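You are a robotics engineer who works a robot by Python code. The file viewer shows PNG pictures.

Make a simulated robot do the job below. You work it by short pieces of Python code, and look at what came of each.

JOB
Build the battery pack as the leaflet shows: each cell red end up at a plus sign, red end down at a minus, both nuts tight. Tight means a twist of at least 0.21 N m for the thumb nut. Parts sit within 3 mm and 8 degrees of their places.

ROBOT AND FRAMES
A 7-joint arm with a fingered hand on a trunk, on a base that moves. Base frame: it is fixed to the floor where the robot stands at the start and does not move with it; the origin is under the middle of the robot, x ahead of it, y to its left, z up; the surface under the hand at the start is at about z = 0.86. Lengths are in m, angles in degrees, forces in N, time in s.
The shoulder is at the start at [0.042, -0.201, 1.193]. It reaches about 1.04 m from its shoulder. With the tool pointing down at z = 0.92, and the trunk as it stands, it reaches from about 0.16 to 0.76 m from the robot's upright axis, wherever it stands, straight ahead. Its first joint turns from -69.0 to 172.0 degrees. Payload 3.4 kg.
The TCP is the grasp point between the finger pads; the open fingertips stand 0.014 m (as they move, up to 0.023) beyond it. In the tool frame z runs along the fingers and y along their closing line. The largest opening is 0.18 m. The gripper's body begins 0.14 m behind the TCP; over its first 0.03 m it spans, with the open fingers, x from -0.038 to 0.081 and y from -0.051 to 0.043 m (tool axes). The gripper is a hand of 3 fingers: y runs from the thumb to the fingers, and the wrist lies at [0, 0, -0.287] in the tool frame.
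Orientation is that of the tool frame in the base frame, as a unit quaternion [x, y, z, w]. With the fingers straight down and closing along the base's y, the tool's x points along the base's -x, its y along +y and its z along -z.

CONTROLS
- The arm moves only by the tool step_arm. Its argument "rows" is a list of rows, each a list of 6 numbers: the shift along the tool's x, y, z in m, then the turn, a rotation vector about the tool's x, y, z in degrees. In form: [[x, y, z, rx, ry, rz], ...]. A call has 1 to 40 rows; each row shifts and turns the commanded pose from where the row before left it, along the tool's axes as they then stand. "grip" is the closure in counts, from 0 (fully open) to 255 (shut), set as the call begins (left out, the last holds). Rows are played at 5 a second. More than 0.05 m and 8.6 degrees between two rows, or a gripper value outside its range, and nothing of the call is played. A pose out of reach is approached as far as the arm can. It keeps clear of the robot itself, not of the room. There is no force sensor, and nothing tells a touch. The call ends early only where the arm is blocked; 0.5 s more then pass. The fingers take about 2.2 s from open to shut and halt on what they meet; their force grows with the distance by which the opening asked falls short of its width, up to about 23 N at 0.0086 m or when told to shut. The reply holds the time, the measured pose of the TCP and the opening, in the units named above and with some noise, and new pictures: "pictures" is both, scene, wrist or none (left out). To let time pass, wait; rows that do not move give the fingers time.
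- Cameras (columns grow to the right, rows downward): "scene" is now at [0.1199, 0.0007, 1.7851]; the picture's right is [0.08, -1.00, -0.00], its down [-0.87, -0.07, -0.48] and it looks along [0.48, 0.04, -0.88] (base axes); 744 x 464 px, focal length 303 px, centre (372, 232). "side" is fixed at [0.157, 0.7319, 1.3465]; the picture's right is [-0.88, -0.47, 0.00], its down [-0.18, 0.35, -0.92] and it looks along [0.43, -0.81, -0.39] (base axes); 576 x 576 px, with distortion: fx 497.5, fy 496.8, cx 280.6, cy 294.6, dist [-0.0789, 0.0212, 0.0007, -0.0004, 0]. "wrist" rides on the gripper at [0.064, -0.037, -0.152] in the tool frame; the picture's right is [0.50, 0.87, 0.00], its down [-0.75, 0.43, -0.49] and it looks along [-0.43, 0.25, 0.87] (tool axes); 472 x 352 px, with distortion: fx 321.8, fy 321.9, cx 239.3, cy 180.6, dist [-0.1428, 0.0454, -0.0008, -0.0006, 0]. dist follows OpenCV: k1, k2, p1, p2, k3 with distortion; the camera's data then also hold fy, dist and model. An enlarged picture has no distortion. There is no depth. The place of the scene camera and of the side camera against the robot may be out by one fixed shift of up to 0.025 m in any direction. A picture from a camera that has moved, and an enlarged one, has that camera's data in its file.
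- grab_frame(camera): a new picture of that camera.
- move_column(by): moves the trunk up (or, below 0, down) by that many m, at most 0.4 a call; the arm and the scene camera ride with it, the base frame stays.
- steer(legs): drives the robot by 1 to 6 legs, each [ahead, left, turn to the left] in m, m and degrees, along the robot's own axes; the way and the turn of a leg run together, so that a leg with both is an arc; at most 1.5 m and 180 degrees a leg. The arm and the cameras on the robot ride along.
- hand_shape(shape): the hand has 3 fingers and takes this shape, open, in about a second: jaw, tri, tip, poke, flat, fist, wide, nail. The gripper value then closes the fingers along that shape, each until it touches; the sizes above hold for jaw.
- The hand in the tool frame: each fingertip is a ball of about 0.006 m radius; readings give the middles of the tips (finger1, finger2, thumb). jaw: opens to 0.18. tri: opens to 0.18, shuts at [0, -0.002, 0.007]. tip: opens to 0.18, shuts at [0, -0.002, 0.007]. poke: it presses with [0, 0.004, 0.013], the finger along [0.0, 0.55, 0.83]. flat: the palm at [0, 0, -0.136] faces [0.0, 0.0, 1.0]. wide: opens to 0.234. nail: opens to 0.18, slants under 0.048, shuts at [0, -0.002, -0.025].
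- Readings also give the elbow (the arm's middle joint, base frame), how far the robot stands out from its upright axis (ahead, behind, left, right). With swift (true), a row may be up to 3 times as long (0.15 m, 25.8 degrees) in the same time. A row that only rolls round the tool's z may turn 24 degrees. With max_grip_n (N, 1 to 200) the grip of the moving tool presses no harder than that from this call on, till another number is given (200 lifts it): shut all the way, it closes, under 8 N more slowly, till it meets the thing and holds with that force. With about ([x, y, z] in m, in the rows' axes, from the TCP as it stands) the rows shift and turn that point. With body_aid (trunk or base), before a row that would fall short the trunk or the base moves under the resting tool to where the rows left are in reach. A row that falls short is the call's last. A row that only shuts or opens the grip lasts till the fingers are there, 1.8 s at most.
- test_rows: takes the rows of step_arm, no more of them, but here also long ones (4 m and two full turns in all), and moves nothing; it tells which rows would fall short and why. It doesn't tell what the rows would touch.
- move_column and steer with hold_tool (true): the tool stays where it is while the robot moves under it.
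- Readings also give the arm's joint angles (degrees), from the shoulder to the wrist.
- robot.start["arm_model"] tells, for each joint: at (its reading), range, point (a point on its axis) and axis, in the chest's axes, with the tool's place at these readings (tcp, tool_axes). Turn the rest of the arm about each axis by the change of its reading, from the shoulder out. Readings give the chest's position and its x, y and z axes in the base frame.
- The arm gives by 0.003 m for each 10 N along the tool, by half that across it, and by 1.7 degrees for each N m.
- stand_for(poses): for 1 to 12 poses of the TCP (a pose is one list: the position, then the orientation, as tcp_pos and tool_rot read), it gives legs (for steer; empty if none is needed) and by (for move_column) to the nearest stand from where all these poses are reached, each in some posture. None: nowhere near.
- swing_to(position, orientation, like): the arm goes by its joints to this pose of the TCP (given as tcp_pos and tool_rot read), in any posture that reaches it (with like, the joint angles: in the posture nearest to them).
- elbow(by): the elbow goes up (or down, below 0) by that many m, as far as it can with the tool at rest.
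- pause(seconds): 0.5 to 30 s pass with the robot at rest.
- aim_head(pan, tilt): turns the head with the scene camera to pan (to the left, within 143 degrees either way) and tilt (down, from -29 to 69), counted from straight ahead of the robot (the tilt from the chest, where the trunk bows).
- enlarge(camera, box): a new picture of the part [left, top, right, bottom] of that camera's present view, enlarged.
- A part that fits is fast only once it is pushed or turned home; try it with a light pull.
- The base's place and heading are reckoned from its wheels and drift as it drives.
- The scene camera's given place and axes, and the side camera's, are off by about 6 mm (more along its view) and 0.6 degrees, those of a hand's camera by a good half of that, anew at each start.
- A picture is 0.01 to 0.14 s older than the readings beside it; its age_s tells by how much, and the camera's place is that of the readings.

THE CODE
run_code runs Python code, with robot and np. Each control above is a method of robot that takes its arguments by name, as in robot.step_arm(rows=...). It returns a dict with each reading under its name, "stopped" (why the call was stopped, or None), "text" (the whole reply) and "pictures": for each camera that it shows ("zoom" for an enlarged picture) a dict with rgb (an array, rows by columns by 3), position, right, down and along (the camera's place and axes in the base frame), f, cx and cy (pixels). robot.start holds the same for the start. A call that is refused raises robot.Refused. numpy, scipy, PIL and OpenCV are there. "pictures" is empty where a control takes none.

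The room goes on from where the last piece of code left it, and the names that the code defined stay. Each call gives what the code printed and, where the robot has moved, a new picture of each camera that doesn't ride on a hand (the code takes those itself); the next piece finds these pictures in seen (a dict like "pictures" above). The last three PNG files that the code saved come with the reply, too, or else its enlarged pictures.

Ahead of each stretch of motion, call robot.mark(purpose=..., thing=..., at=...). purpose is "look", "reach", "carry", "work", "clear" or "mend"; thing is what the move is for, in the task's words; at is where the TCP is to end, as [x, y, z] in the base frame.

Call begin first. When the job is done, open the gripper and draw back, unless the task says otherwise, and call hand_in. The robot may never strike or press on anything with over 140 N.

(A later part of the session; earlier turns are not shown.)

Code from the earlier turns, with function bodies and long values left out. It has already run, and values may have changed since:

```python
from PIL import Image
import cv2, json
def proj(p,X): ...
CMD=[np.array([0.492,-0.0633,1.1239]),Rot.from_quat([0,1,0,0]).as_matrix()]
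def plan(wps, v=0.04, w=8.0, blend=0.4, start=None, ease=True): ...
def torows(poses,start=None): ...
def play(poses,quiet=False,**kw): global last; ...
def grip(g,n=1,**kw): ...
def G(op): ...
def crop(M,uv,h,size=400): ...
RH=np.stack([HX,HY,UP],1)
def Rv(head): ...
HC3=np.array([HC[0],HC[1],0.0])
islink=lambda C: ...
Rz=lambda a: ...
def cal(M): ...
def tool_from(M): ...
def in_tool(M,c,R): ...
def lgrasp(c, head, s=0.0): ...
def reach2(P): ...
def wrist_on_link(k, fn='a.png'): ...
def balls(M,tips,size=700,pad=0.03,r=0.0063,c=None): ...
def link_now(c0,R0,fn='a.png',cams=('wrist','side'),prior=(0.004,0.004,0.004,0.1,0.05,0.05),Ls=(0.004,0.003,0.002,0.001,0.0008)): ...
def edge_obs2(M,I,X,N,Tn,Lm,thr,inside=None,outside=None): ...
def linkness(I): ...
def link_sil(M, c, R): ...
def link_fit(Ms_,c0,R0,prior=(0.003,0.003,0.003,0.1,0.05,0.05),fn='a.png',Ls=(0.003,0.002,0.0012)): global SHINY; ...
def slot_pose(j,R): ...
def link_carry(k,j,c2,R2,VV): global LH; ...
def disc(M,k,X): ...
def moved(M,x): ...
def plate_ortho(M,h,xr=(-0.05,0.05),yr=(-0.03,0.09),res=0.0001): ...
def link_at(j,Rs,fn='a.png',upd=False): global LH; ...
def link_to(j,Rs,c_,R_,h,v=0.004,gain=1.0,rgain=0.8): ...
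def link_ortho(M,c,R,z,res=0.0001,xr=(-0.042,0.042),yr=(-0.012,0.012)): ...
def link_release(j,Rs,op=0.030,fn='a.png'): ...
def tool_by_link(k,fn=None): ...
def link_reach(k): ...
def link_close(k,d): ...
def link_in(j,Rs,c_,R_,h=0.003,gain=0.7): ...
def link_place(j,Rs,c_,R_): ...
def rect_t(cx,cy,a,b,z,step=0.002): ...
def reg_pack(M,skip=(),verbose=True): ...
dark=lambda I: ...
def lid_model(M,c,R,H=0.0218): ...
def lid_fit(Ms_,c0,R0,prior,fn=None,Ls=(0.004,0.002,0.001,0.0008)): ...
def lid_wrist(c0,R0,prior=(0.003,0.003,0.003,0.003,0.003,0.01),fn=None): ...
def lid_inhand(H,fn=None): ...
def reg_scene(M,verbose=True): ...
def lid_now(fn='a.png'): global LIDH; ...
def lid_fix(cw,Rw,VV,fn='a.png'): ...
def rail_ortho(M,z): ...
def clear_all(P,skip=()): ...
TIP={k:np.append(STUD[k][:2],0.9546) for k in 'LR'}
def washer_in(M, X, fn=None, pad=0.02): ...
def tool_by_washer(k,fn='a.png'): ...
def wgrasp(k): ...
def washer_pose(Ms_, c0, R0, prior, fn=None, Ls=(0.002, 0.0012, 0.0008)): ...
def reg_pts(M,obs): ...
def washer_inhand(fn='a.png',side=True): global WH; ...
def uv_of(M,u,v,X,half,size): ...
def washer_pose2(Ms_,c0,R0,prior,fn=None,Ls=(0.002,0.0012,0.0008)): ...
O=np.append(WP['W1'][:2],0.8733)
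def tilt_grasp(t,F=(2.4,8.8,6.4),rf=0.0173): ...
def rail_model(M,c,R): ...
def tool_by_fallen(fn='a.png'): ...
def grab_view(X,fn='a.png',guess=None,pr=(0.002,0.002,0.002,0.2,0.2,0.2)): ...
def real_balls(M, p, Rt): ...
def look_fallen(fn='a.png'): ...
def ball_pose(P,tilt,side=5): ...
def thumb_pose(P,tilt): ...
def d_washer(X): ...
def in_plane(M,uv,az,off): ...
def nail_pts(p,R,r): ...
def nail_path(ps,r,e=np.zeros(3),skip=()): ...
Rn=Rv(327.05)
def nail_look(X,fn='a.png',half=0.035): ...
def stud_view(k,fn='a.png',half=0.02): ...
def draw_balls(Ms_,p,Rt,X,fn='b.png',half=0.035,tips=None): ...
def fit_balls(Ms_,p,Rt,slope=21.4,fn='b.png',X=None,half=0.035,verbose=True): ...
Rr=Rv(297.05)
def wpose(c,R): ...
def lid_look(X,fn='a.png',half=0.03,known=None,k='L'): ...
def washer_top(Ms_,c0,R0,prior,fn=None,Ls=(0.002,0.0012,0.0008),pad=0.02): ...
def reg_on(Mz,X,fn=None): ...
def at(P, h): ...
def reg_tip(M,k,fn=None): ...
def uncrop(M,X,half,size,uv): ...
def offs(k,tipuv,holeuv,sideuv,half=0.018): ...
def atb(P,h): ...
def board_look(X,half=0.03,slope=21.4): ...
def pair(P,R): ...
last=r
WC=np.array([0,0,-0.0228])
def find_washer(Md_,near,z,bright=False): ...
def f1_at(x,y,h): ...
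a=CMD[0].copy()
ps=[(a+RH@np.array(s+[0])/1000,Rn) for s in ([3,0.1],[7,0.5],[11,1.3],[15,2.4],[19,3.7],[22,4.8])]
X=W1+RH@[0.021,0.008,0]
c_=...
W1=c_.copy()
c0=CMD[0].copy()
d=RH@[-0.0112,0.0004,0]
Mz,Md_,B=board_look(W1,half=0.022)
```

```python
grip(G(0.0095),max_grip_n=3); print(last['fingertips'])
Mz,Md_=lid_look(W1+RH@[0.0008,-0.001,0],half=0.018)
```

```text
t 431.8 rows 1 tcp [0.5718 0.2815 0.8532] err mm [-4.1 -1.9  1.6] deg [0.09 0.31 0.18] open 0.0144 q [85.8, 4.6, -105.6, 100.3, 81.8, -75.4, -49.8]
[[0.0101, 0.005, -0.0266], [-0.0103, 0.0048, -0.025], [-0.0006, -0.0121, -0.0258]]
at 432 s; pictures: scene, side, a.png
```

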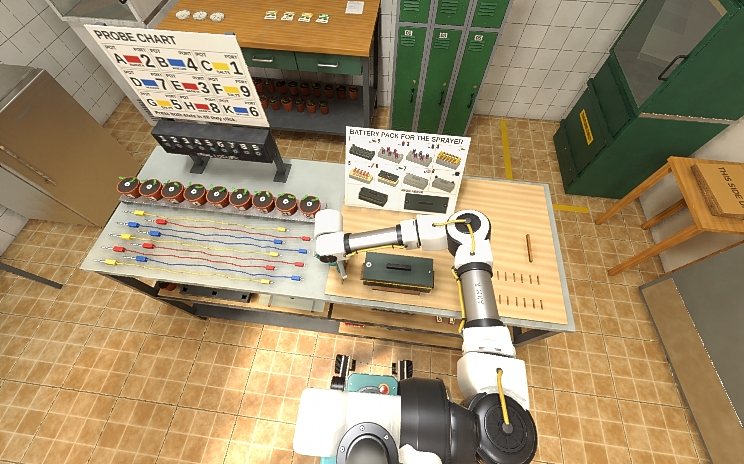

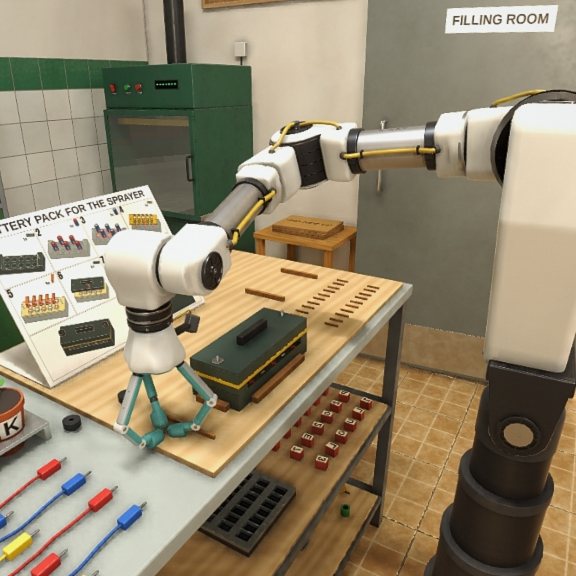

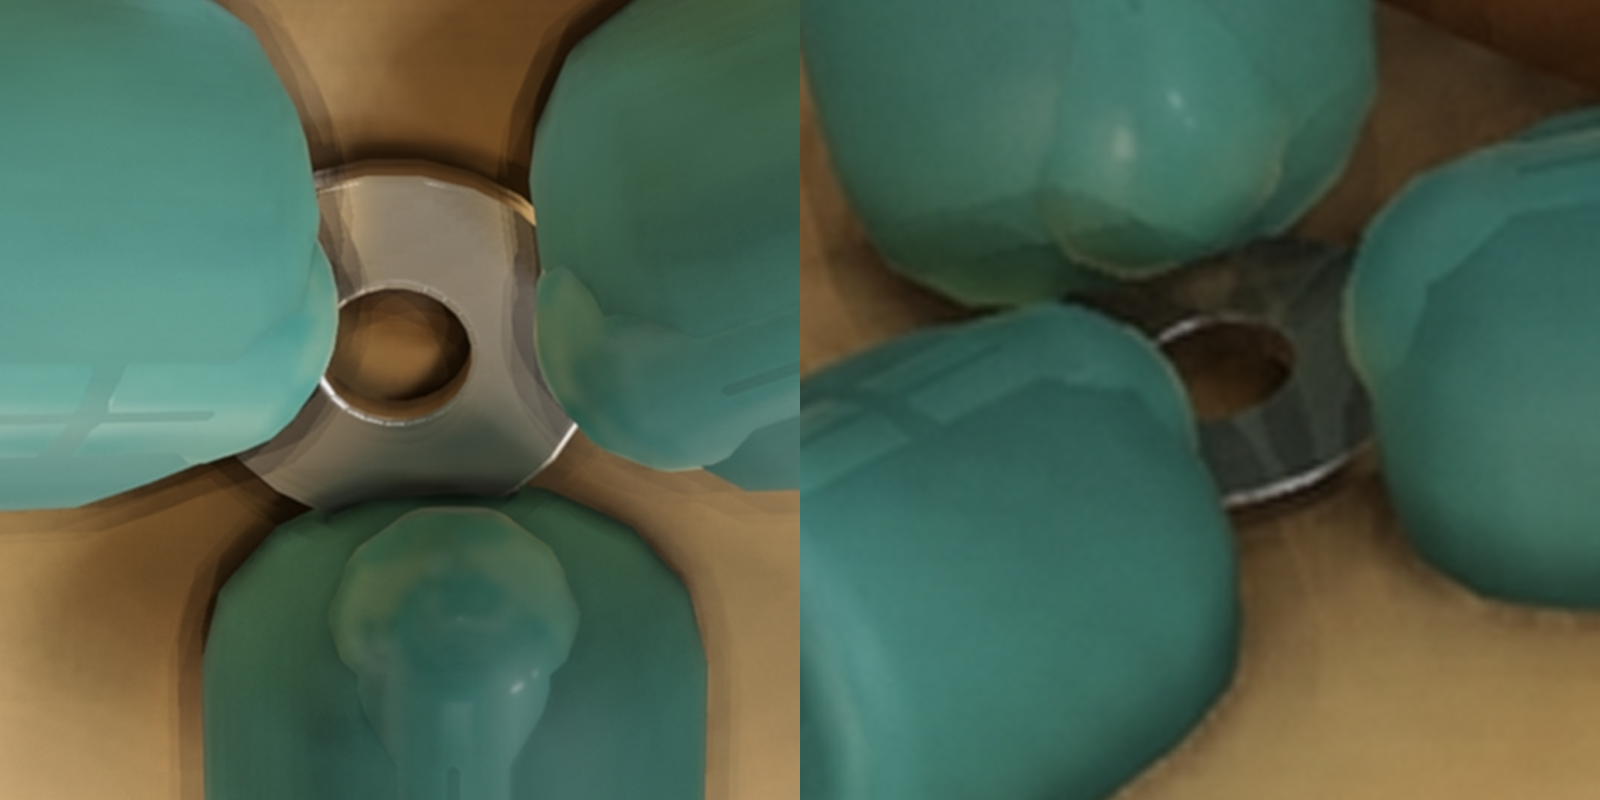

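```python
def wz(): return robot.enlarge(camera='wrist',box=[200,160,279,219])['pictures']['zoom']['rgb']
c0=CMD[0].copy(); S=[wz()]
robot.mark(purpose='carry',thing='washer',at=[float(x) for x in np.round(TIP['R']-[0,0,0.029],4)])
play([(c0+[0,0,0.002],Rn),(c0+[0,0,0.005],Rn)],max_grip_n=2); print(last['fingertips']); S.append(wz())
Mz,Md_=lid_look(W1+RH@[0.0008,-0.002,0.003],half=0.018)
play([(c0+[0,0,0.005+0.001*i],Rn) for i in range(1,5)]); print(last['fingertips']); S.append(wz())
Image.fromarray(np.hstack([cv2.resize(s,None,fx=1.4,fy=1.4,interpolation=cv2.INTER_CUBIC) for s in S])).save('b.png')
Mz2,Md2=lid_look(W1+RH@[0.0008,-0.002,0.007],half=0.018,fn='c.png')
```

```text
t 432.8 rows 2 tcp [0.571  0.2824 0.8566] err mm [-4.9 -1.   0. ] deg [0.04 0.41 0.18] open 0.0124 q [86.1, 4.7, -105.2, 100.6, 82.2, -75.8, -49.8]
[[0.0099, 0.005, -0.0246], [-0.0103, 0.0048, -0.025], [0.0002, -0.0131, -0.0251]]
t 434.0 rows 4 tcp [0.5728 0.2839 0.8622] err mm [-3.1  0.5  1.6] deg [0.09 0.31 0.18] open 0.0123 q [86.3, 4.6, -104.8, 100.5, 82.5, -76.0, -49.9]
[[0.0089, 0.0053, -0.0246], [-0.0103, 0.0048, -0.025], [0.0002, -0.0131, -0.0251]]
at 434 s; pictures: scene, side, a.png, b.png, c.png
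```

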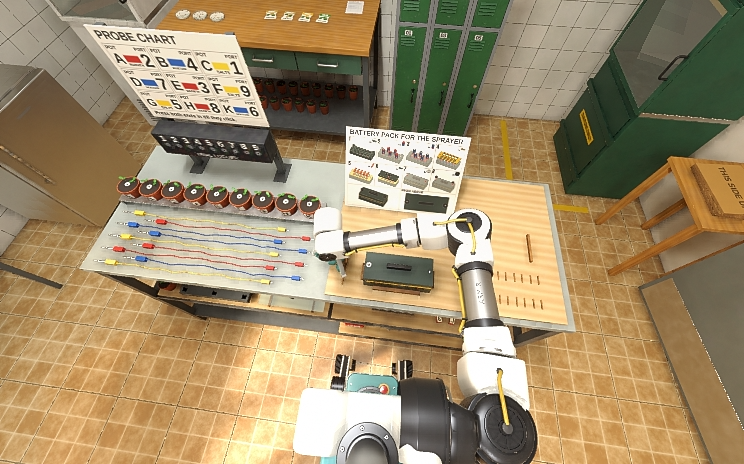

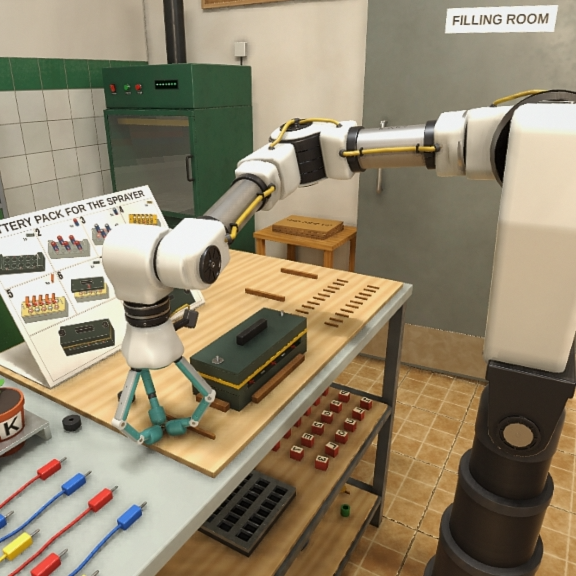

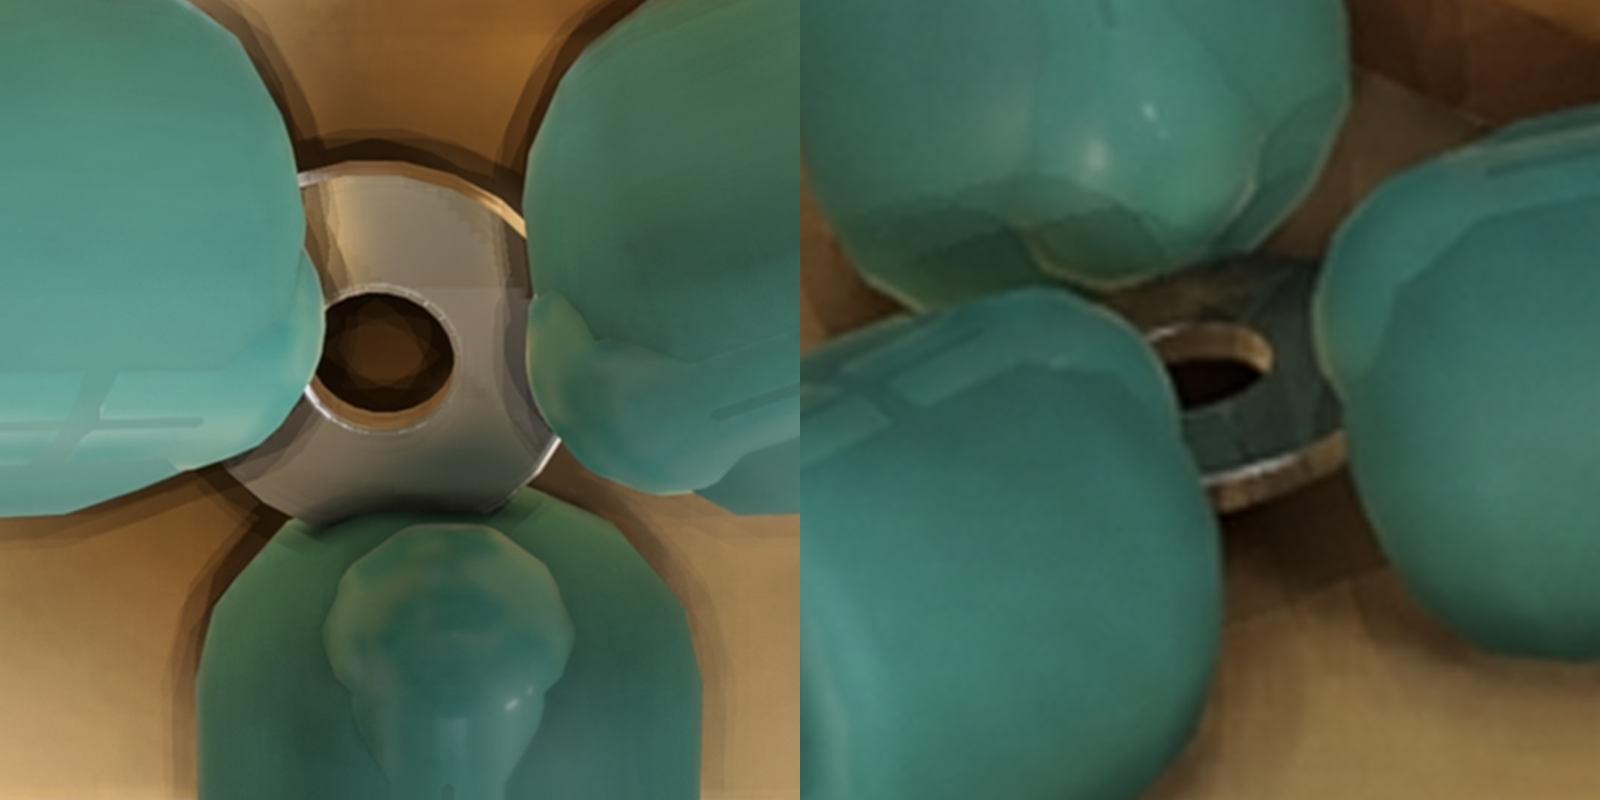

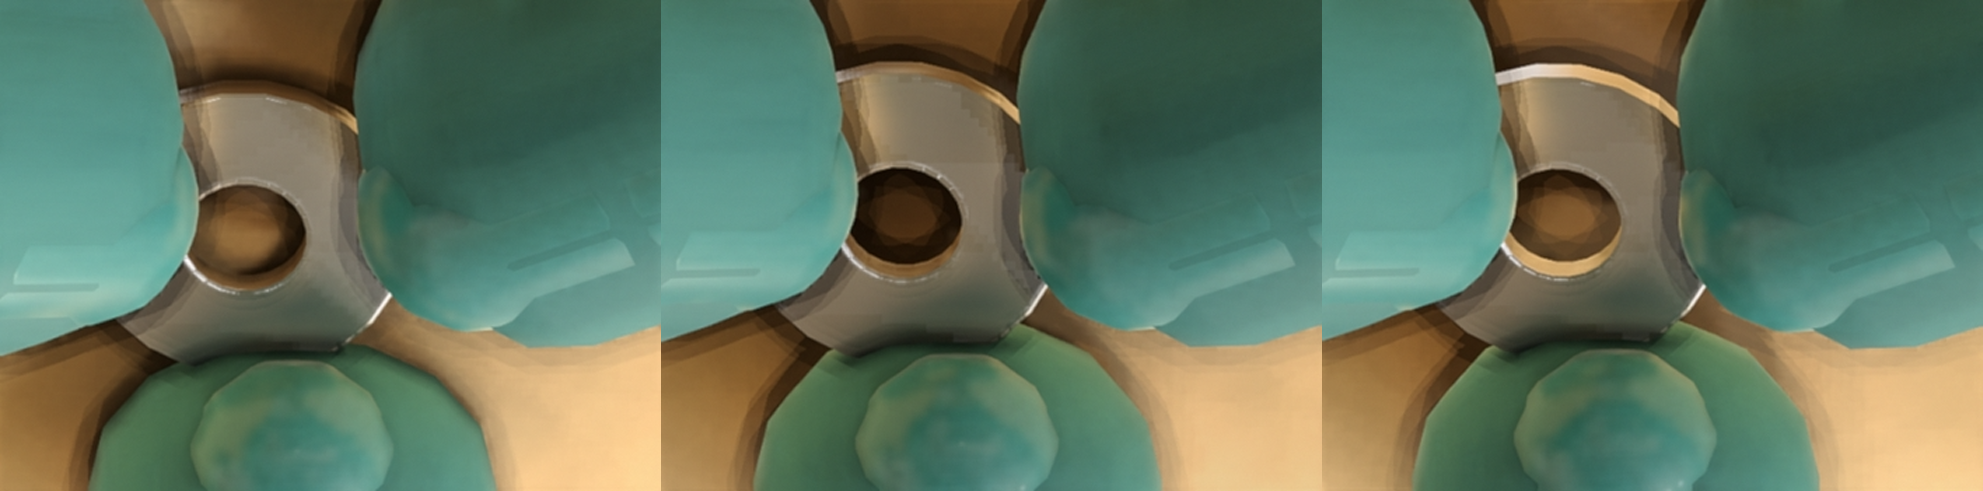

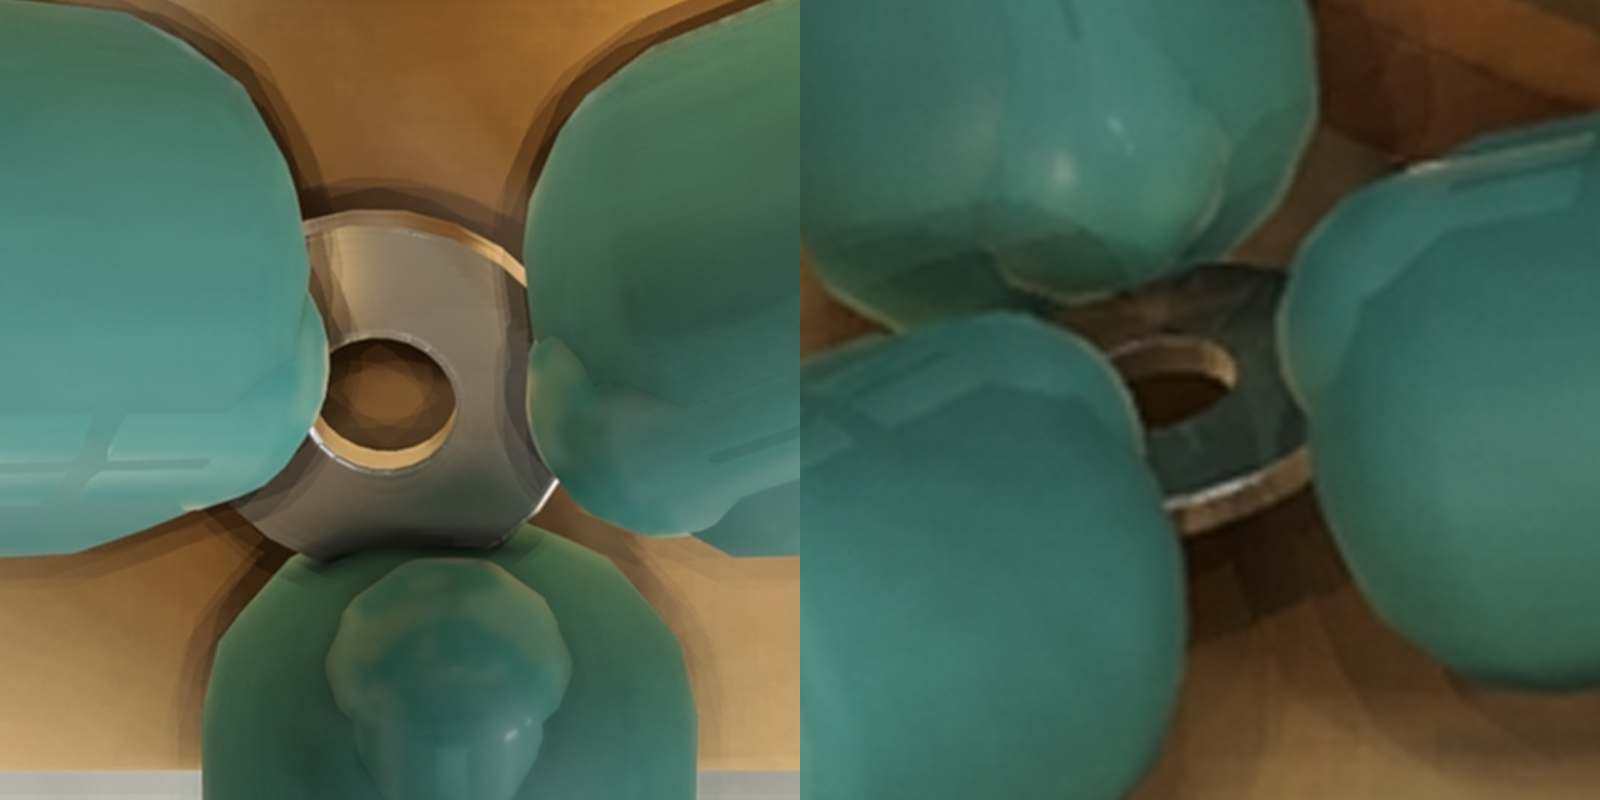

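```python
c0=CMD[0].copy(); S=[wz()]
play([(c0+[0,0,z],Rn) for z in (0.002,0.006,0.011,0.016,0.021,0.025,0.027)]); print(last['fingertips']); S.append(wz())
Image.fromarray(np.hstack([cv2.resize(s,None,fx=1.6,fy=1.6,interpolation=cv2.INTER_CUBIC) for s in S])).save('b.png')
```

```text
t 435.7 rows 7 tcp [0.5728 0.2835 0.8876] err mm [-3.1  0.1 -0. ] deg [0.09 0.31 0.18] open 0.0123 q [88.3, 5.2, -102.7, 101.9, 84.6, -78.0, -49.7]
[[0.0089, 0.0053, -0.0246], [-0.0103, 0.0048, -0.025], [0.0002, -0.0131, -0.0251]]
at 436 s; pictures: scene, side, b.png
```

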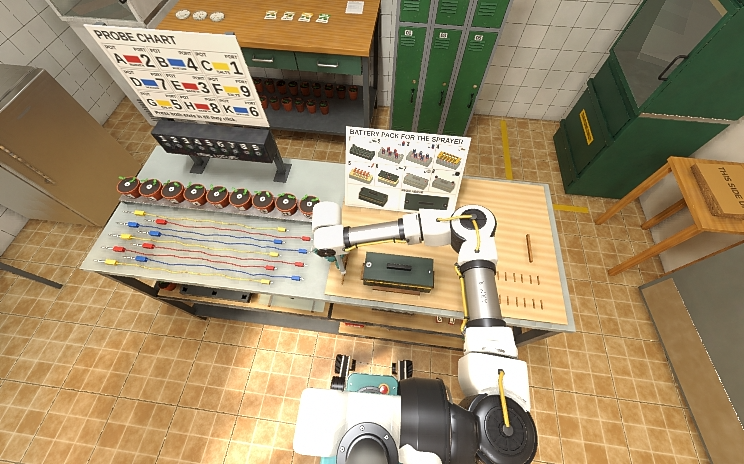

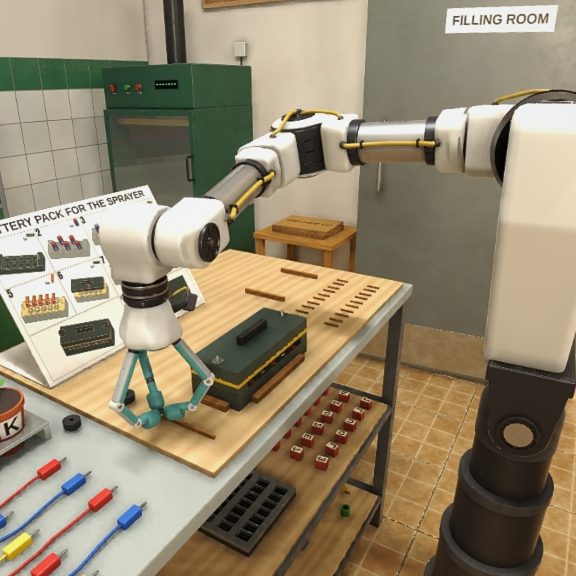

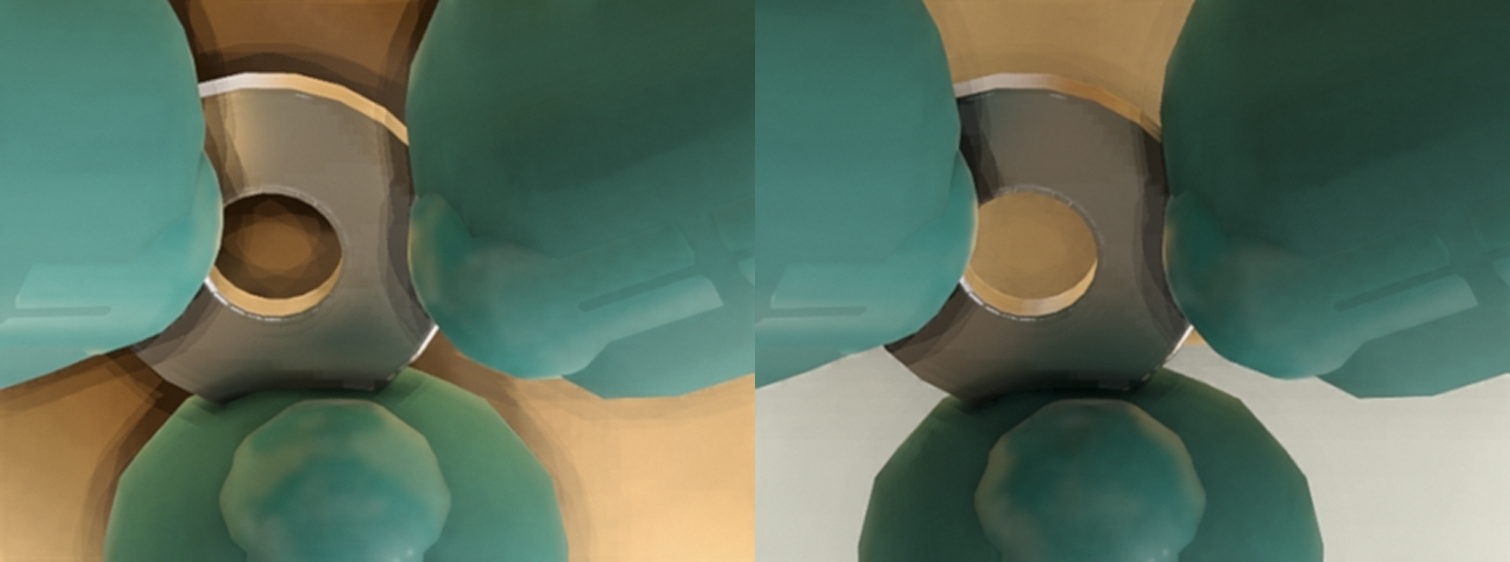

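```python
c_=CMD[0]+[0,0,0.0228]
wp=[wpose([c_[0]-0.002,c_[1]-0.025,0.972],Rv(327))+(0.005,),wpose(HC3*[1,1,0]+RH@[0.021,0.06,0.973],Rv(315))+(0.006,)]
ps=plan(wp,v=0.005,blend=0.45); print(len(ps),nail_path(ps,0.0115,np.array([0.0008,0.0008,0.002])))
S=[wz()]; play(ps); print(last['fingertips']); S.append(wz())
Image.fromarray(np.hstack([cv2.resize(s,None,fx=1.6,fy=1.6,interpolation=cv2.INTER_CUBIC) for s in S])).save('b.png')
```

```text
34 {'handle': 16.9, 'stud': 16.6}
t 442.8 rows 34 tcp [0.5669 0.1326 0.9501] err mm [-2.4  0.6 -0.1] deg [0.12 0.3  0.39] open 0.0123 q [94.3, 27.9, -100.3, 121.5, 88.1, -81.0, -41.9]
[[0.0089, 0.0053, -0.0246], [-0.0103, 0.0048, -0.025], [0.0002, -0.0131, -0.0251]]
at 443 s; pictures: scene, side, b.png
```

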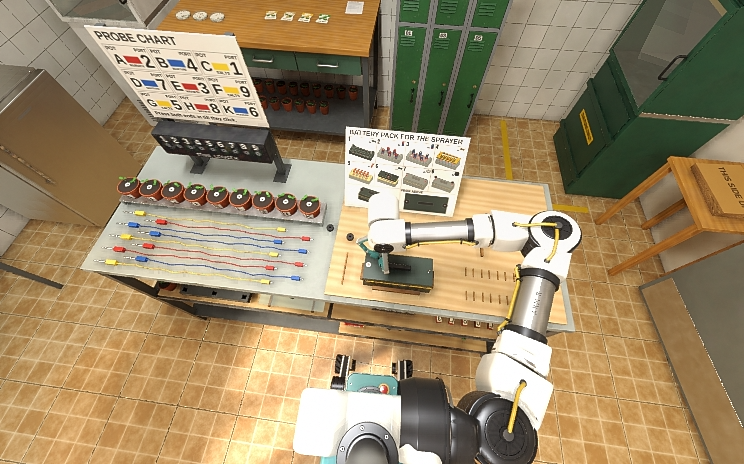

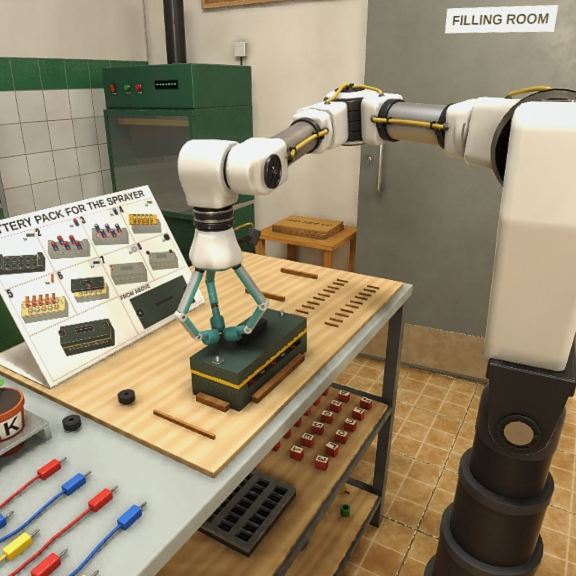

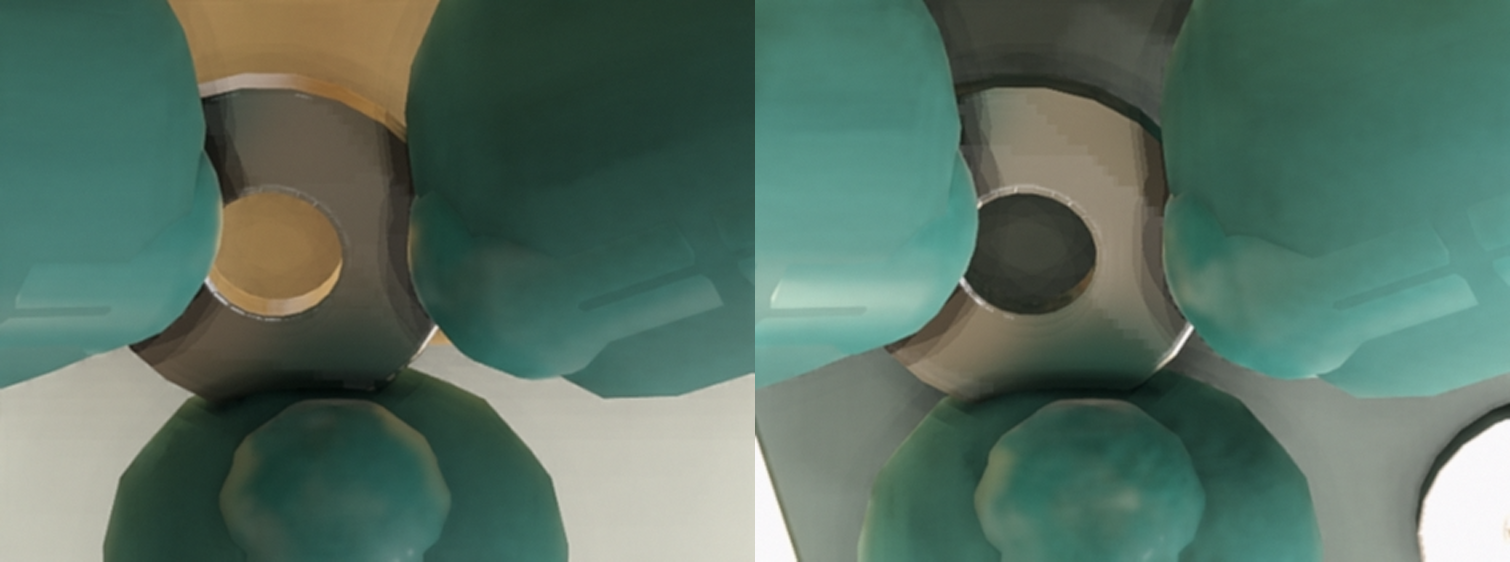

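```python
cw=CMD[0]+CMD[1]@WC
Mz,Md_=lid_look(cw,half=0.025)
print(cw, RH.T@(cw-np.append(HC3[:2],0)), HC3)
c_t=TIP['R']+np.array([0,0,0.0052])
print(RH.T@(c_t-np.append(HC3[:2],0)))
```

```text
[0.5693 0.132  0.973 ] [0.021 0.06  0.973] [0.5452 0.0732 0.    ]
[ 0.     -0.1     0.9598]
at 443 s; pictures: a.png
```

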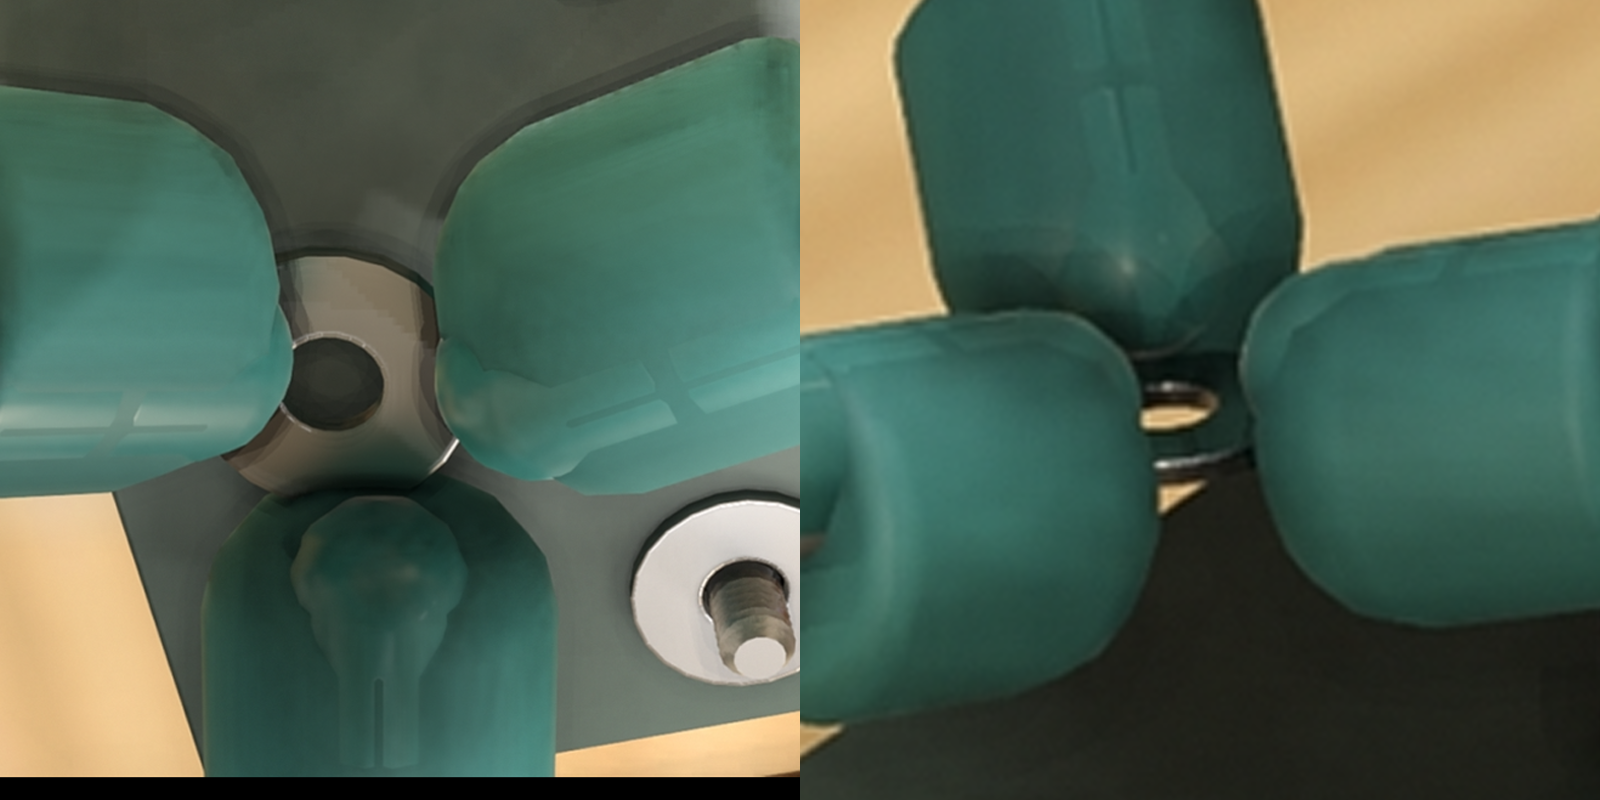

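```python
e0=np.array([0.0008,0.0008,0])
offw=Rr@np.array([0,-0.0018,0]); print(offw)
B=lambda x,y,z: np.append(HC3[:2],0)+RH@np.array([x,y,z])
pf=wpose(c_t-e0-offw,Rr)
ps=plan([wpose(B(0.018,0.0,0.973),Rv(306)),wpose(B(0.016,-0.058,0.972),Rr),wpose(c_t-e0-offw+[0.002,0.008,0.006],Rr),pf],v=0.006,w=3,blend=0.45)
print(len(ps),nail_path(ps,0.0125))
t=robot.test_rows(rows=torows(ps[:40])); print(t['text'][:300])
```

```text
[ 0.0008 -0.0016  0.    ]
29 {'pack': 9.6, 'handle': 4.1, 'stud': 4.1}
every row is in reach
fingertips at the last pose, as now bent (base frame): [[0.526, -0.026, 0.961], [0.543, -0.017, 0.961], [0.543, -0.039, 0.961]]
at 443 s; pictures: scene, side
```

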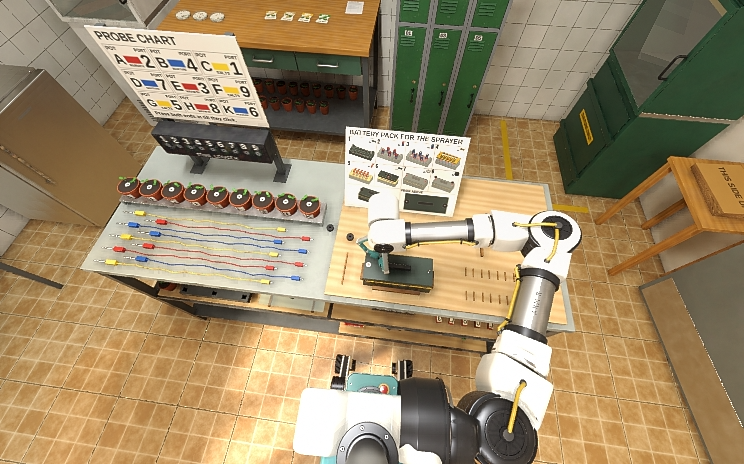

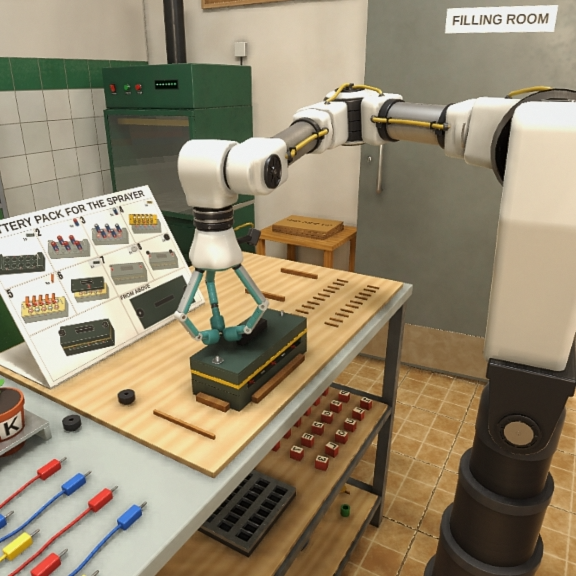

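```python
ps=plan([wpose(B(0.019,0.02,0.976),Rv(308)),wpose(B(0.016,-0.060,0.974),Rr),wpose(c_t-e0-offw+[0.002,0.008,0.006],Rr),pf],v=0.006,w=3,blend=0.45)
print(len(ps),nail_path(ps,0.0125))
robot.mark(purpose='carry',thing='washer',at=pf[0].tolist())
play(ps)
Mz,Md_=lid_look(TIP['R'],half=0.018)
```

```text
29 {'pack': 9.6, 'handle': 6.2, 'stud': 4.1}
t 449.0 rows 29 tcp [ 0.5361 -0.0285  0.9365] err mm [-2.3 -2.6 -0.5] deg [0.03 0.36 0.24] open 0.0123 q [94.8, 52.8, -104.6, 134.8, 83.6, -80.4, -35.2]
at 449 s; pictures: scene, side, a.png
```

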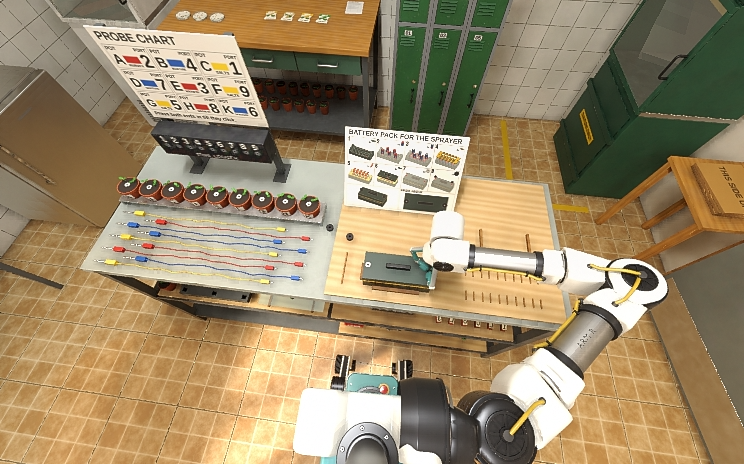

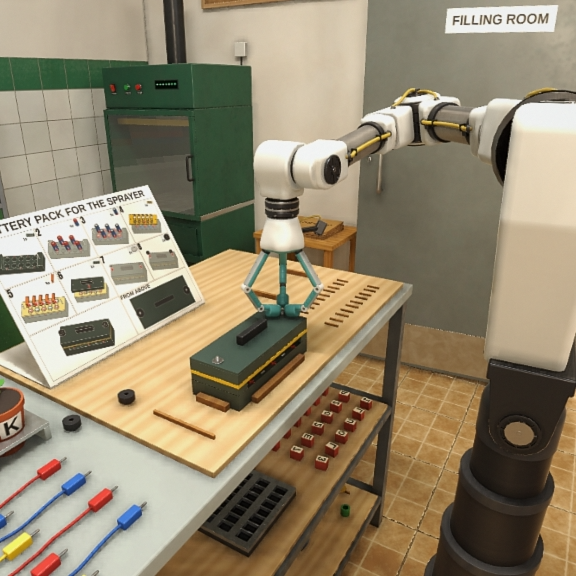

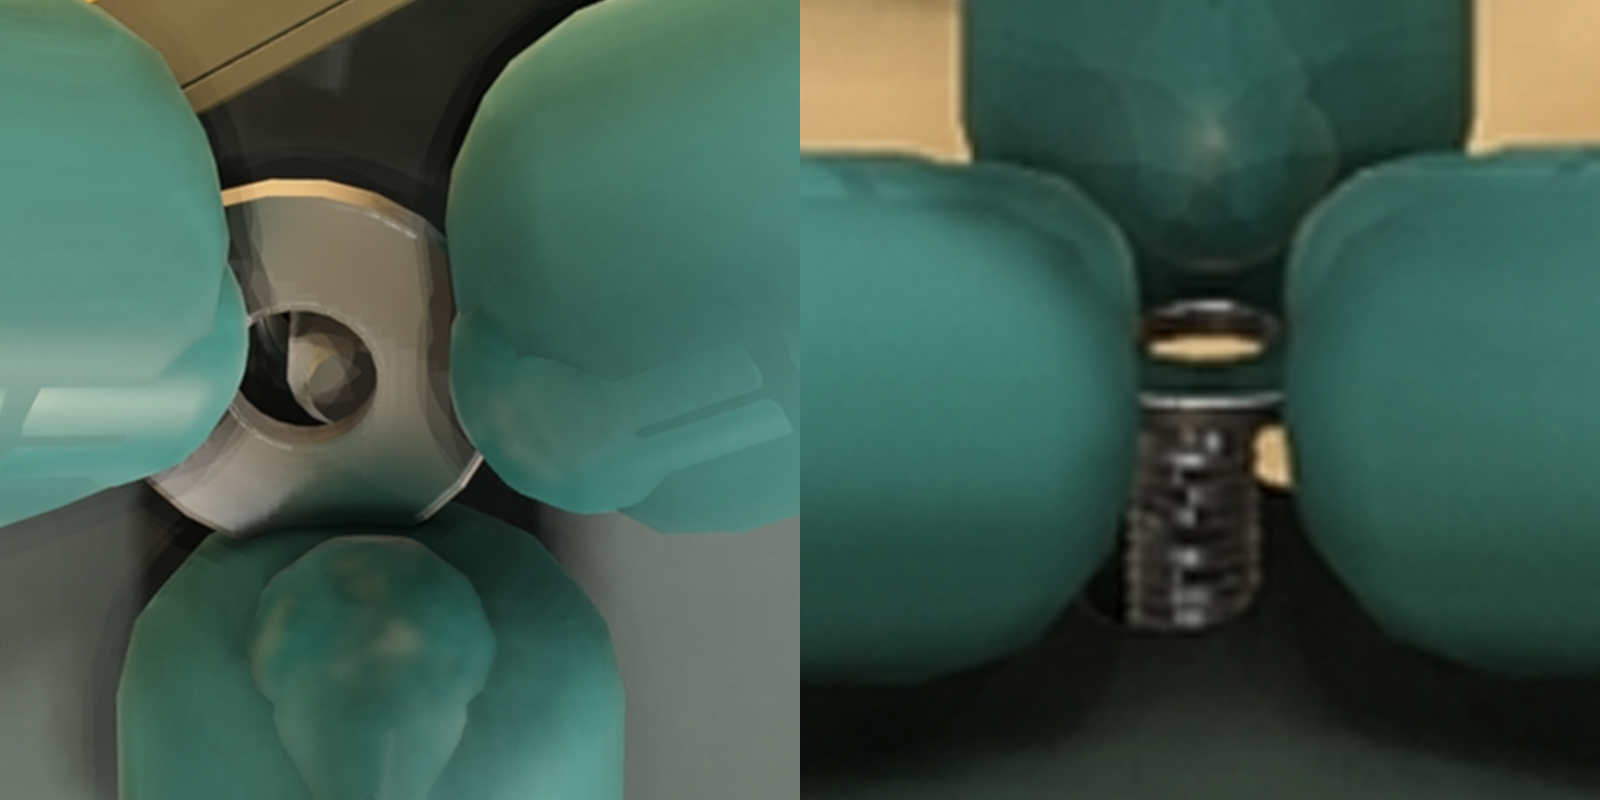

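```python
d=offs('R',(350,372),(305,366),(416,328))
im,A,s_=crop(Mz,proj(Mz,TIP['R'])[0],0.018*Mz['f']/np.linalg.norm(TIP['R']-Mz['position']),1600)
Image.fromarray(im[500:1000,400:900]).resize((1000,1000),Image.BICUBIC).save('b.png')
print(d*1000, Mz['position']-TIP['R'])
```

```text
washer top - tip (board axes, mm) [ 0.76 -2.51  2.45] res [ 0.05 -0.06 -0.08 -0.04]
[ 0.6264 -2.5459  2.4456] [-0.0406 -0.065   0.1288]
at 449 s; pictures: b.png
```

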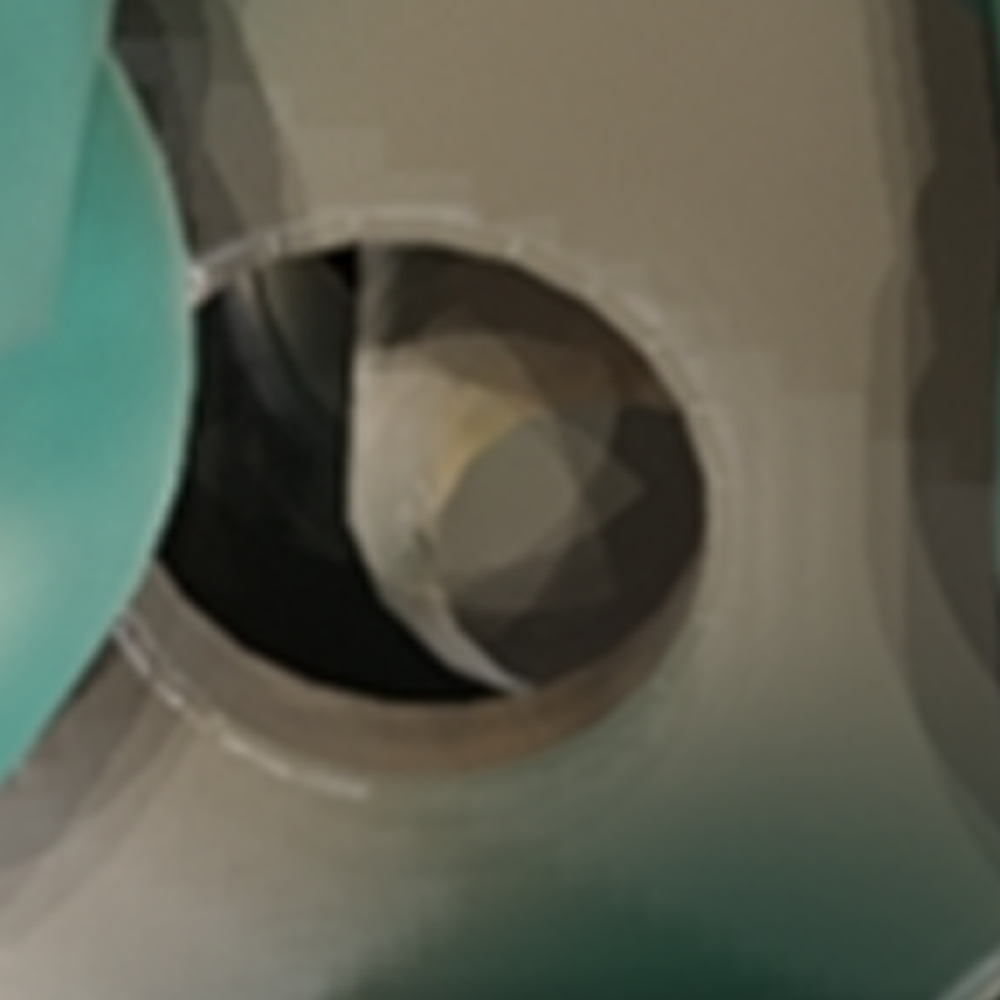

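```python
d=offs('R',(354,386),(305,375),(417,330))
p1=CMD[0]-np.array([d[0],d[1],0])+[0,0,0.0005]
robot.mark(purpose='carry',thing='washer',at=p1.tolist())
play(plan([(p1,Rr)],v=0.0015,ease=False))
Mz,Md_=lid_look(TIP['R'],half=0.012)
```

```text
washer top - tip (board axes, mm) [ 0.84 -2.73  2.24] res [ 0.05 -0.06 -0.08 -0.04]
t 449.7 rows 2 tcp [ 0.5355 -0.0256  0.9351] err mm [-2.2 -2.5 -2.4] deg [0.03 0.36 0.24] open 0.0123 q [94.7, 52.4, -104.5, 134.9, 83.5, -80.5, -34.7]
at 450 s; pictures: scene, side, a.png
```

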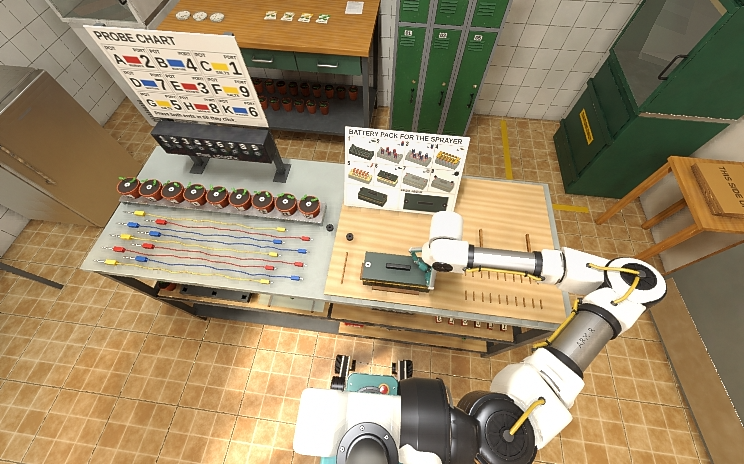

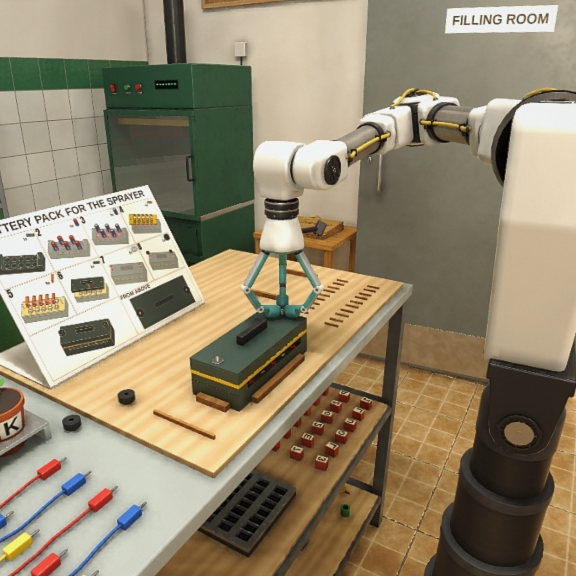

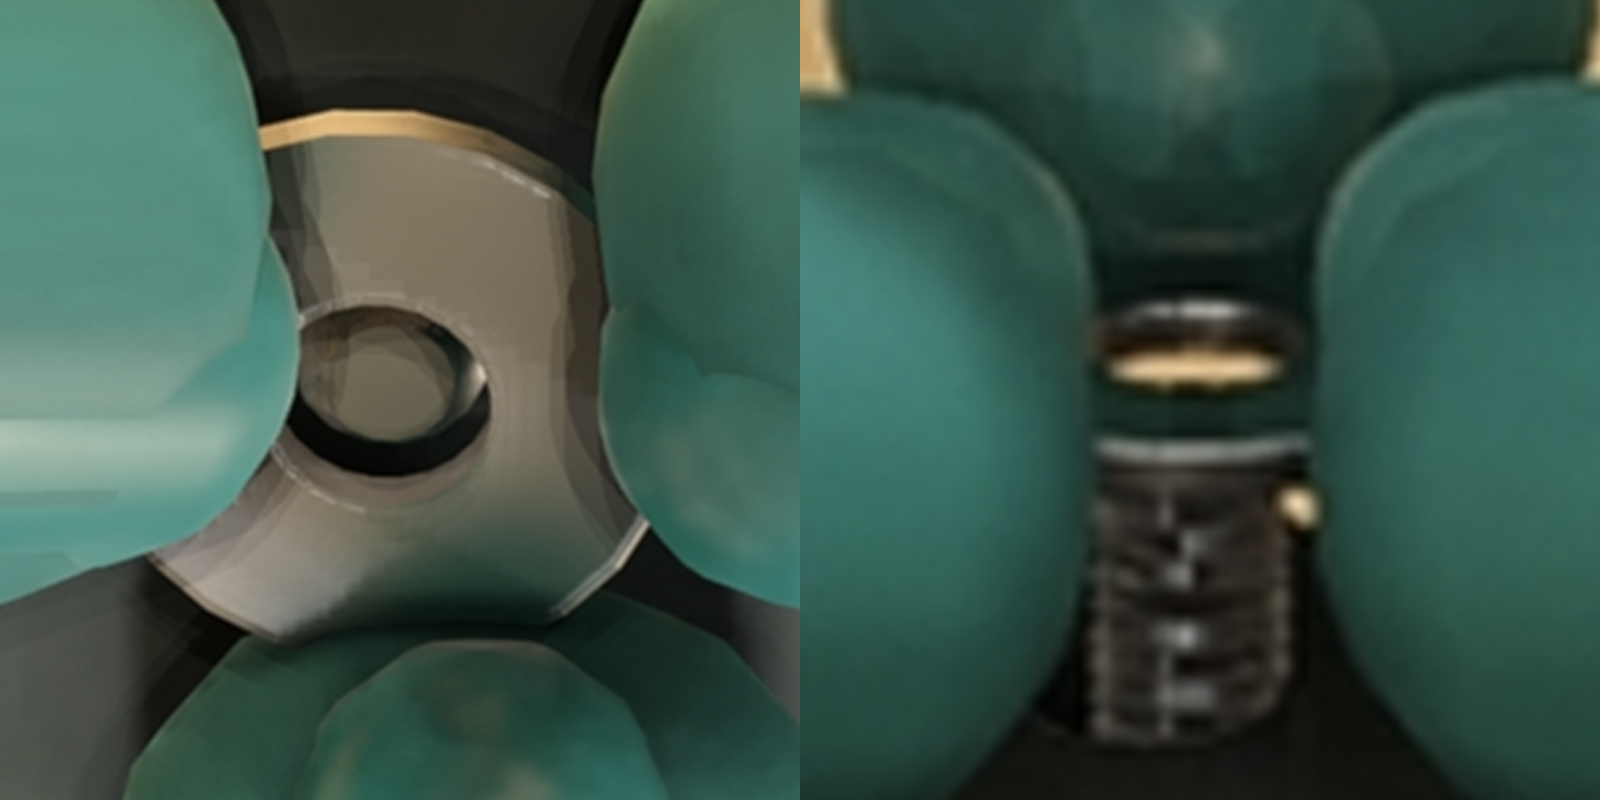

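```python
d=offs('R',(384,384),(385,402),(406,346),half=0.012)
```

```text
washer top - tip (board axes, mm) [-0.17 -0.24  1.68] res [-0.04  0.05  0.07  0.04]
at 450 s; pictures: none, as the robot has not moved
```

```python
p2=CMD[0]+np.array([0.0001,0.0001,-0.0075])
robot.mark(purpose='carry',thing='washer',at=p2.tolist())
play(plan([(p2,Rr)],v=0.002))
Mz,Md_=lid_look(TIP['R'],half=0.018)
```

```text
t 451.0 rows 5 tcp [ 0.5346 -0.0243  0.9285] err mm [-3.2 -1.3 -1.5] deg [0.03 0.36 0.24] open 0.0129 q [94.0, 52.2, -104.9, 134.8, 82.5, -80.1, -34.4]
at 451 s; pictures: scene, side, a.png
```

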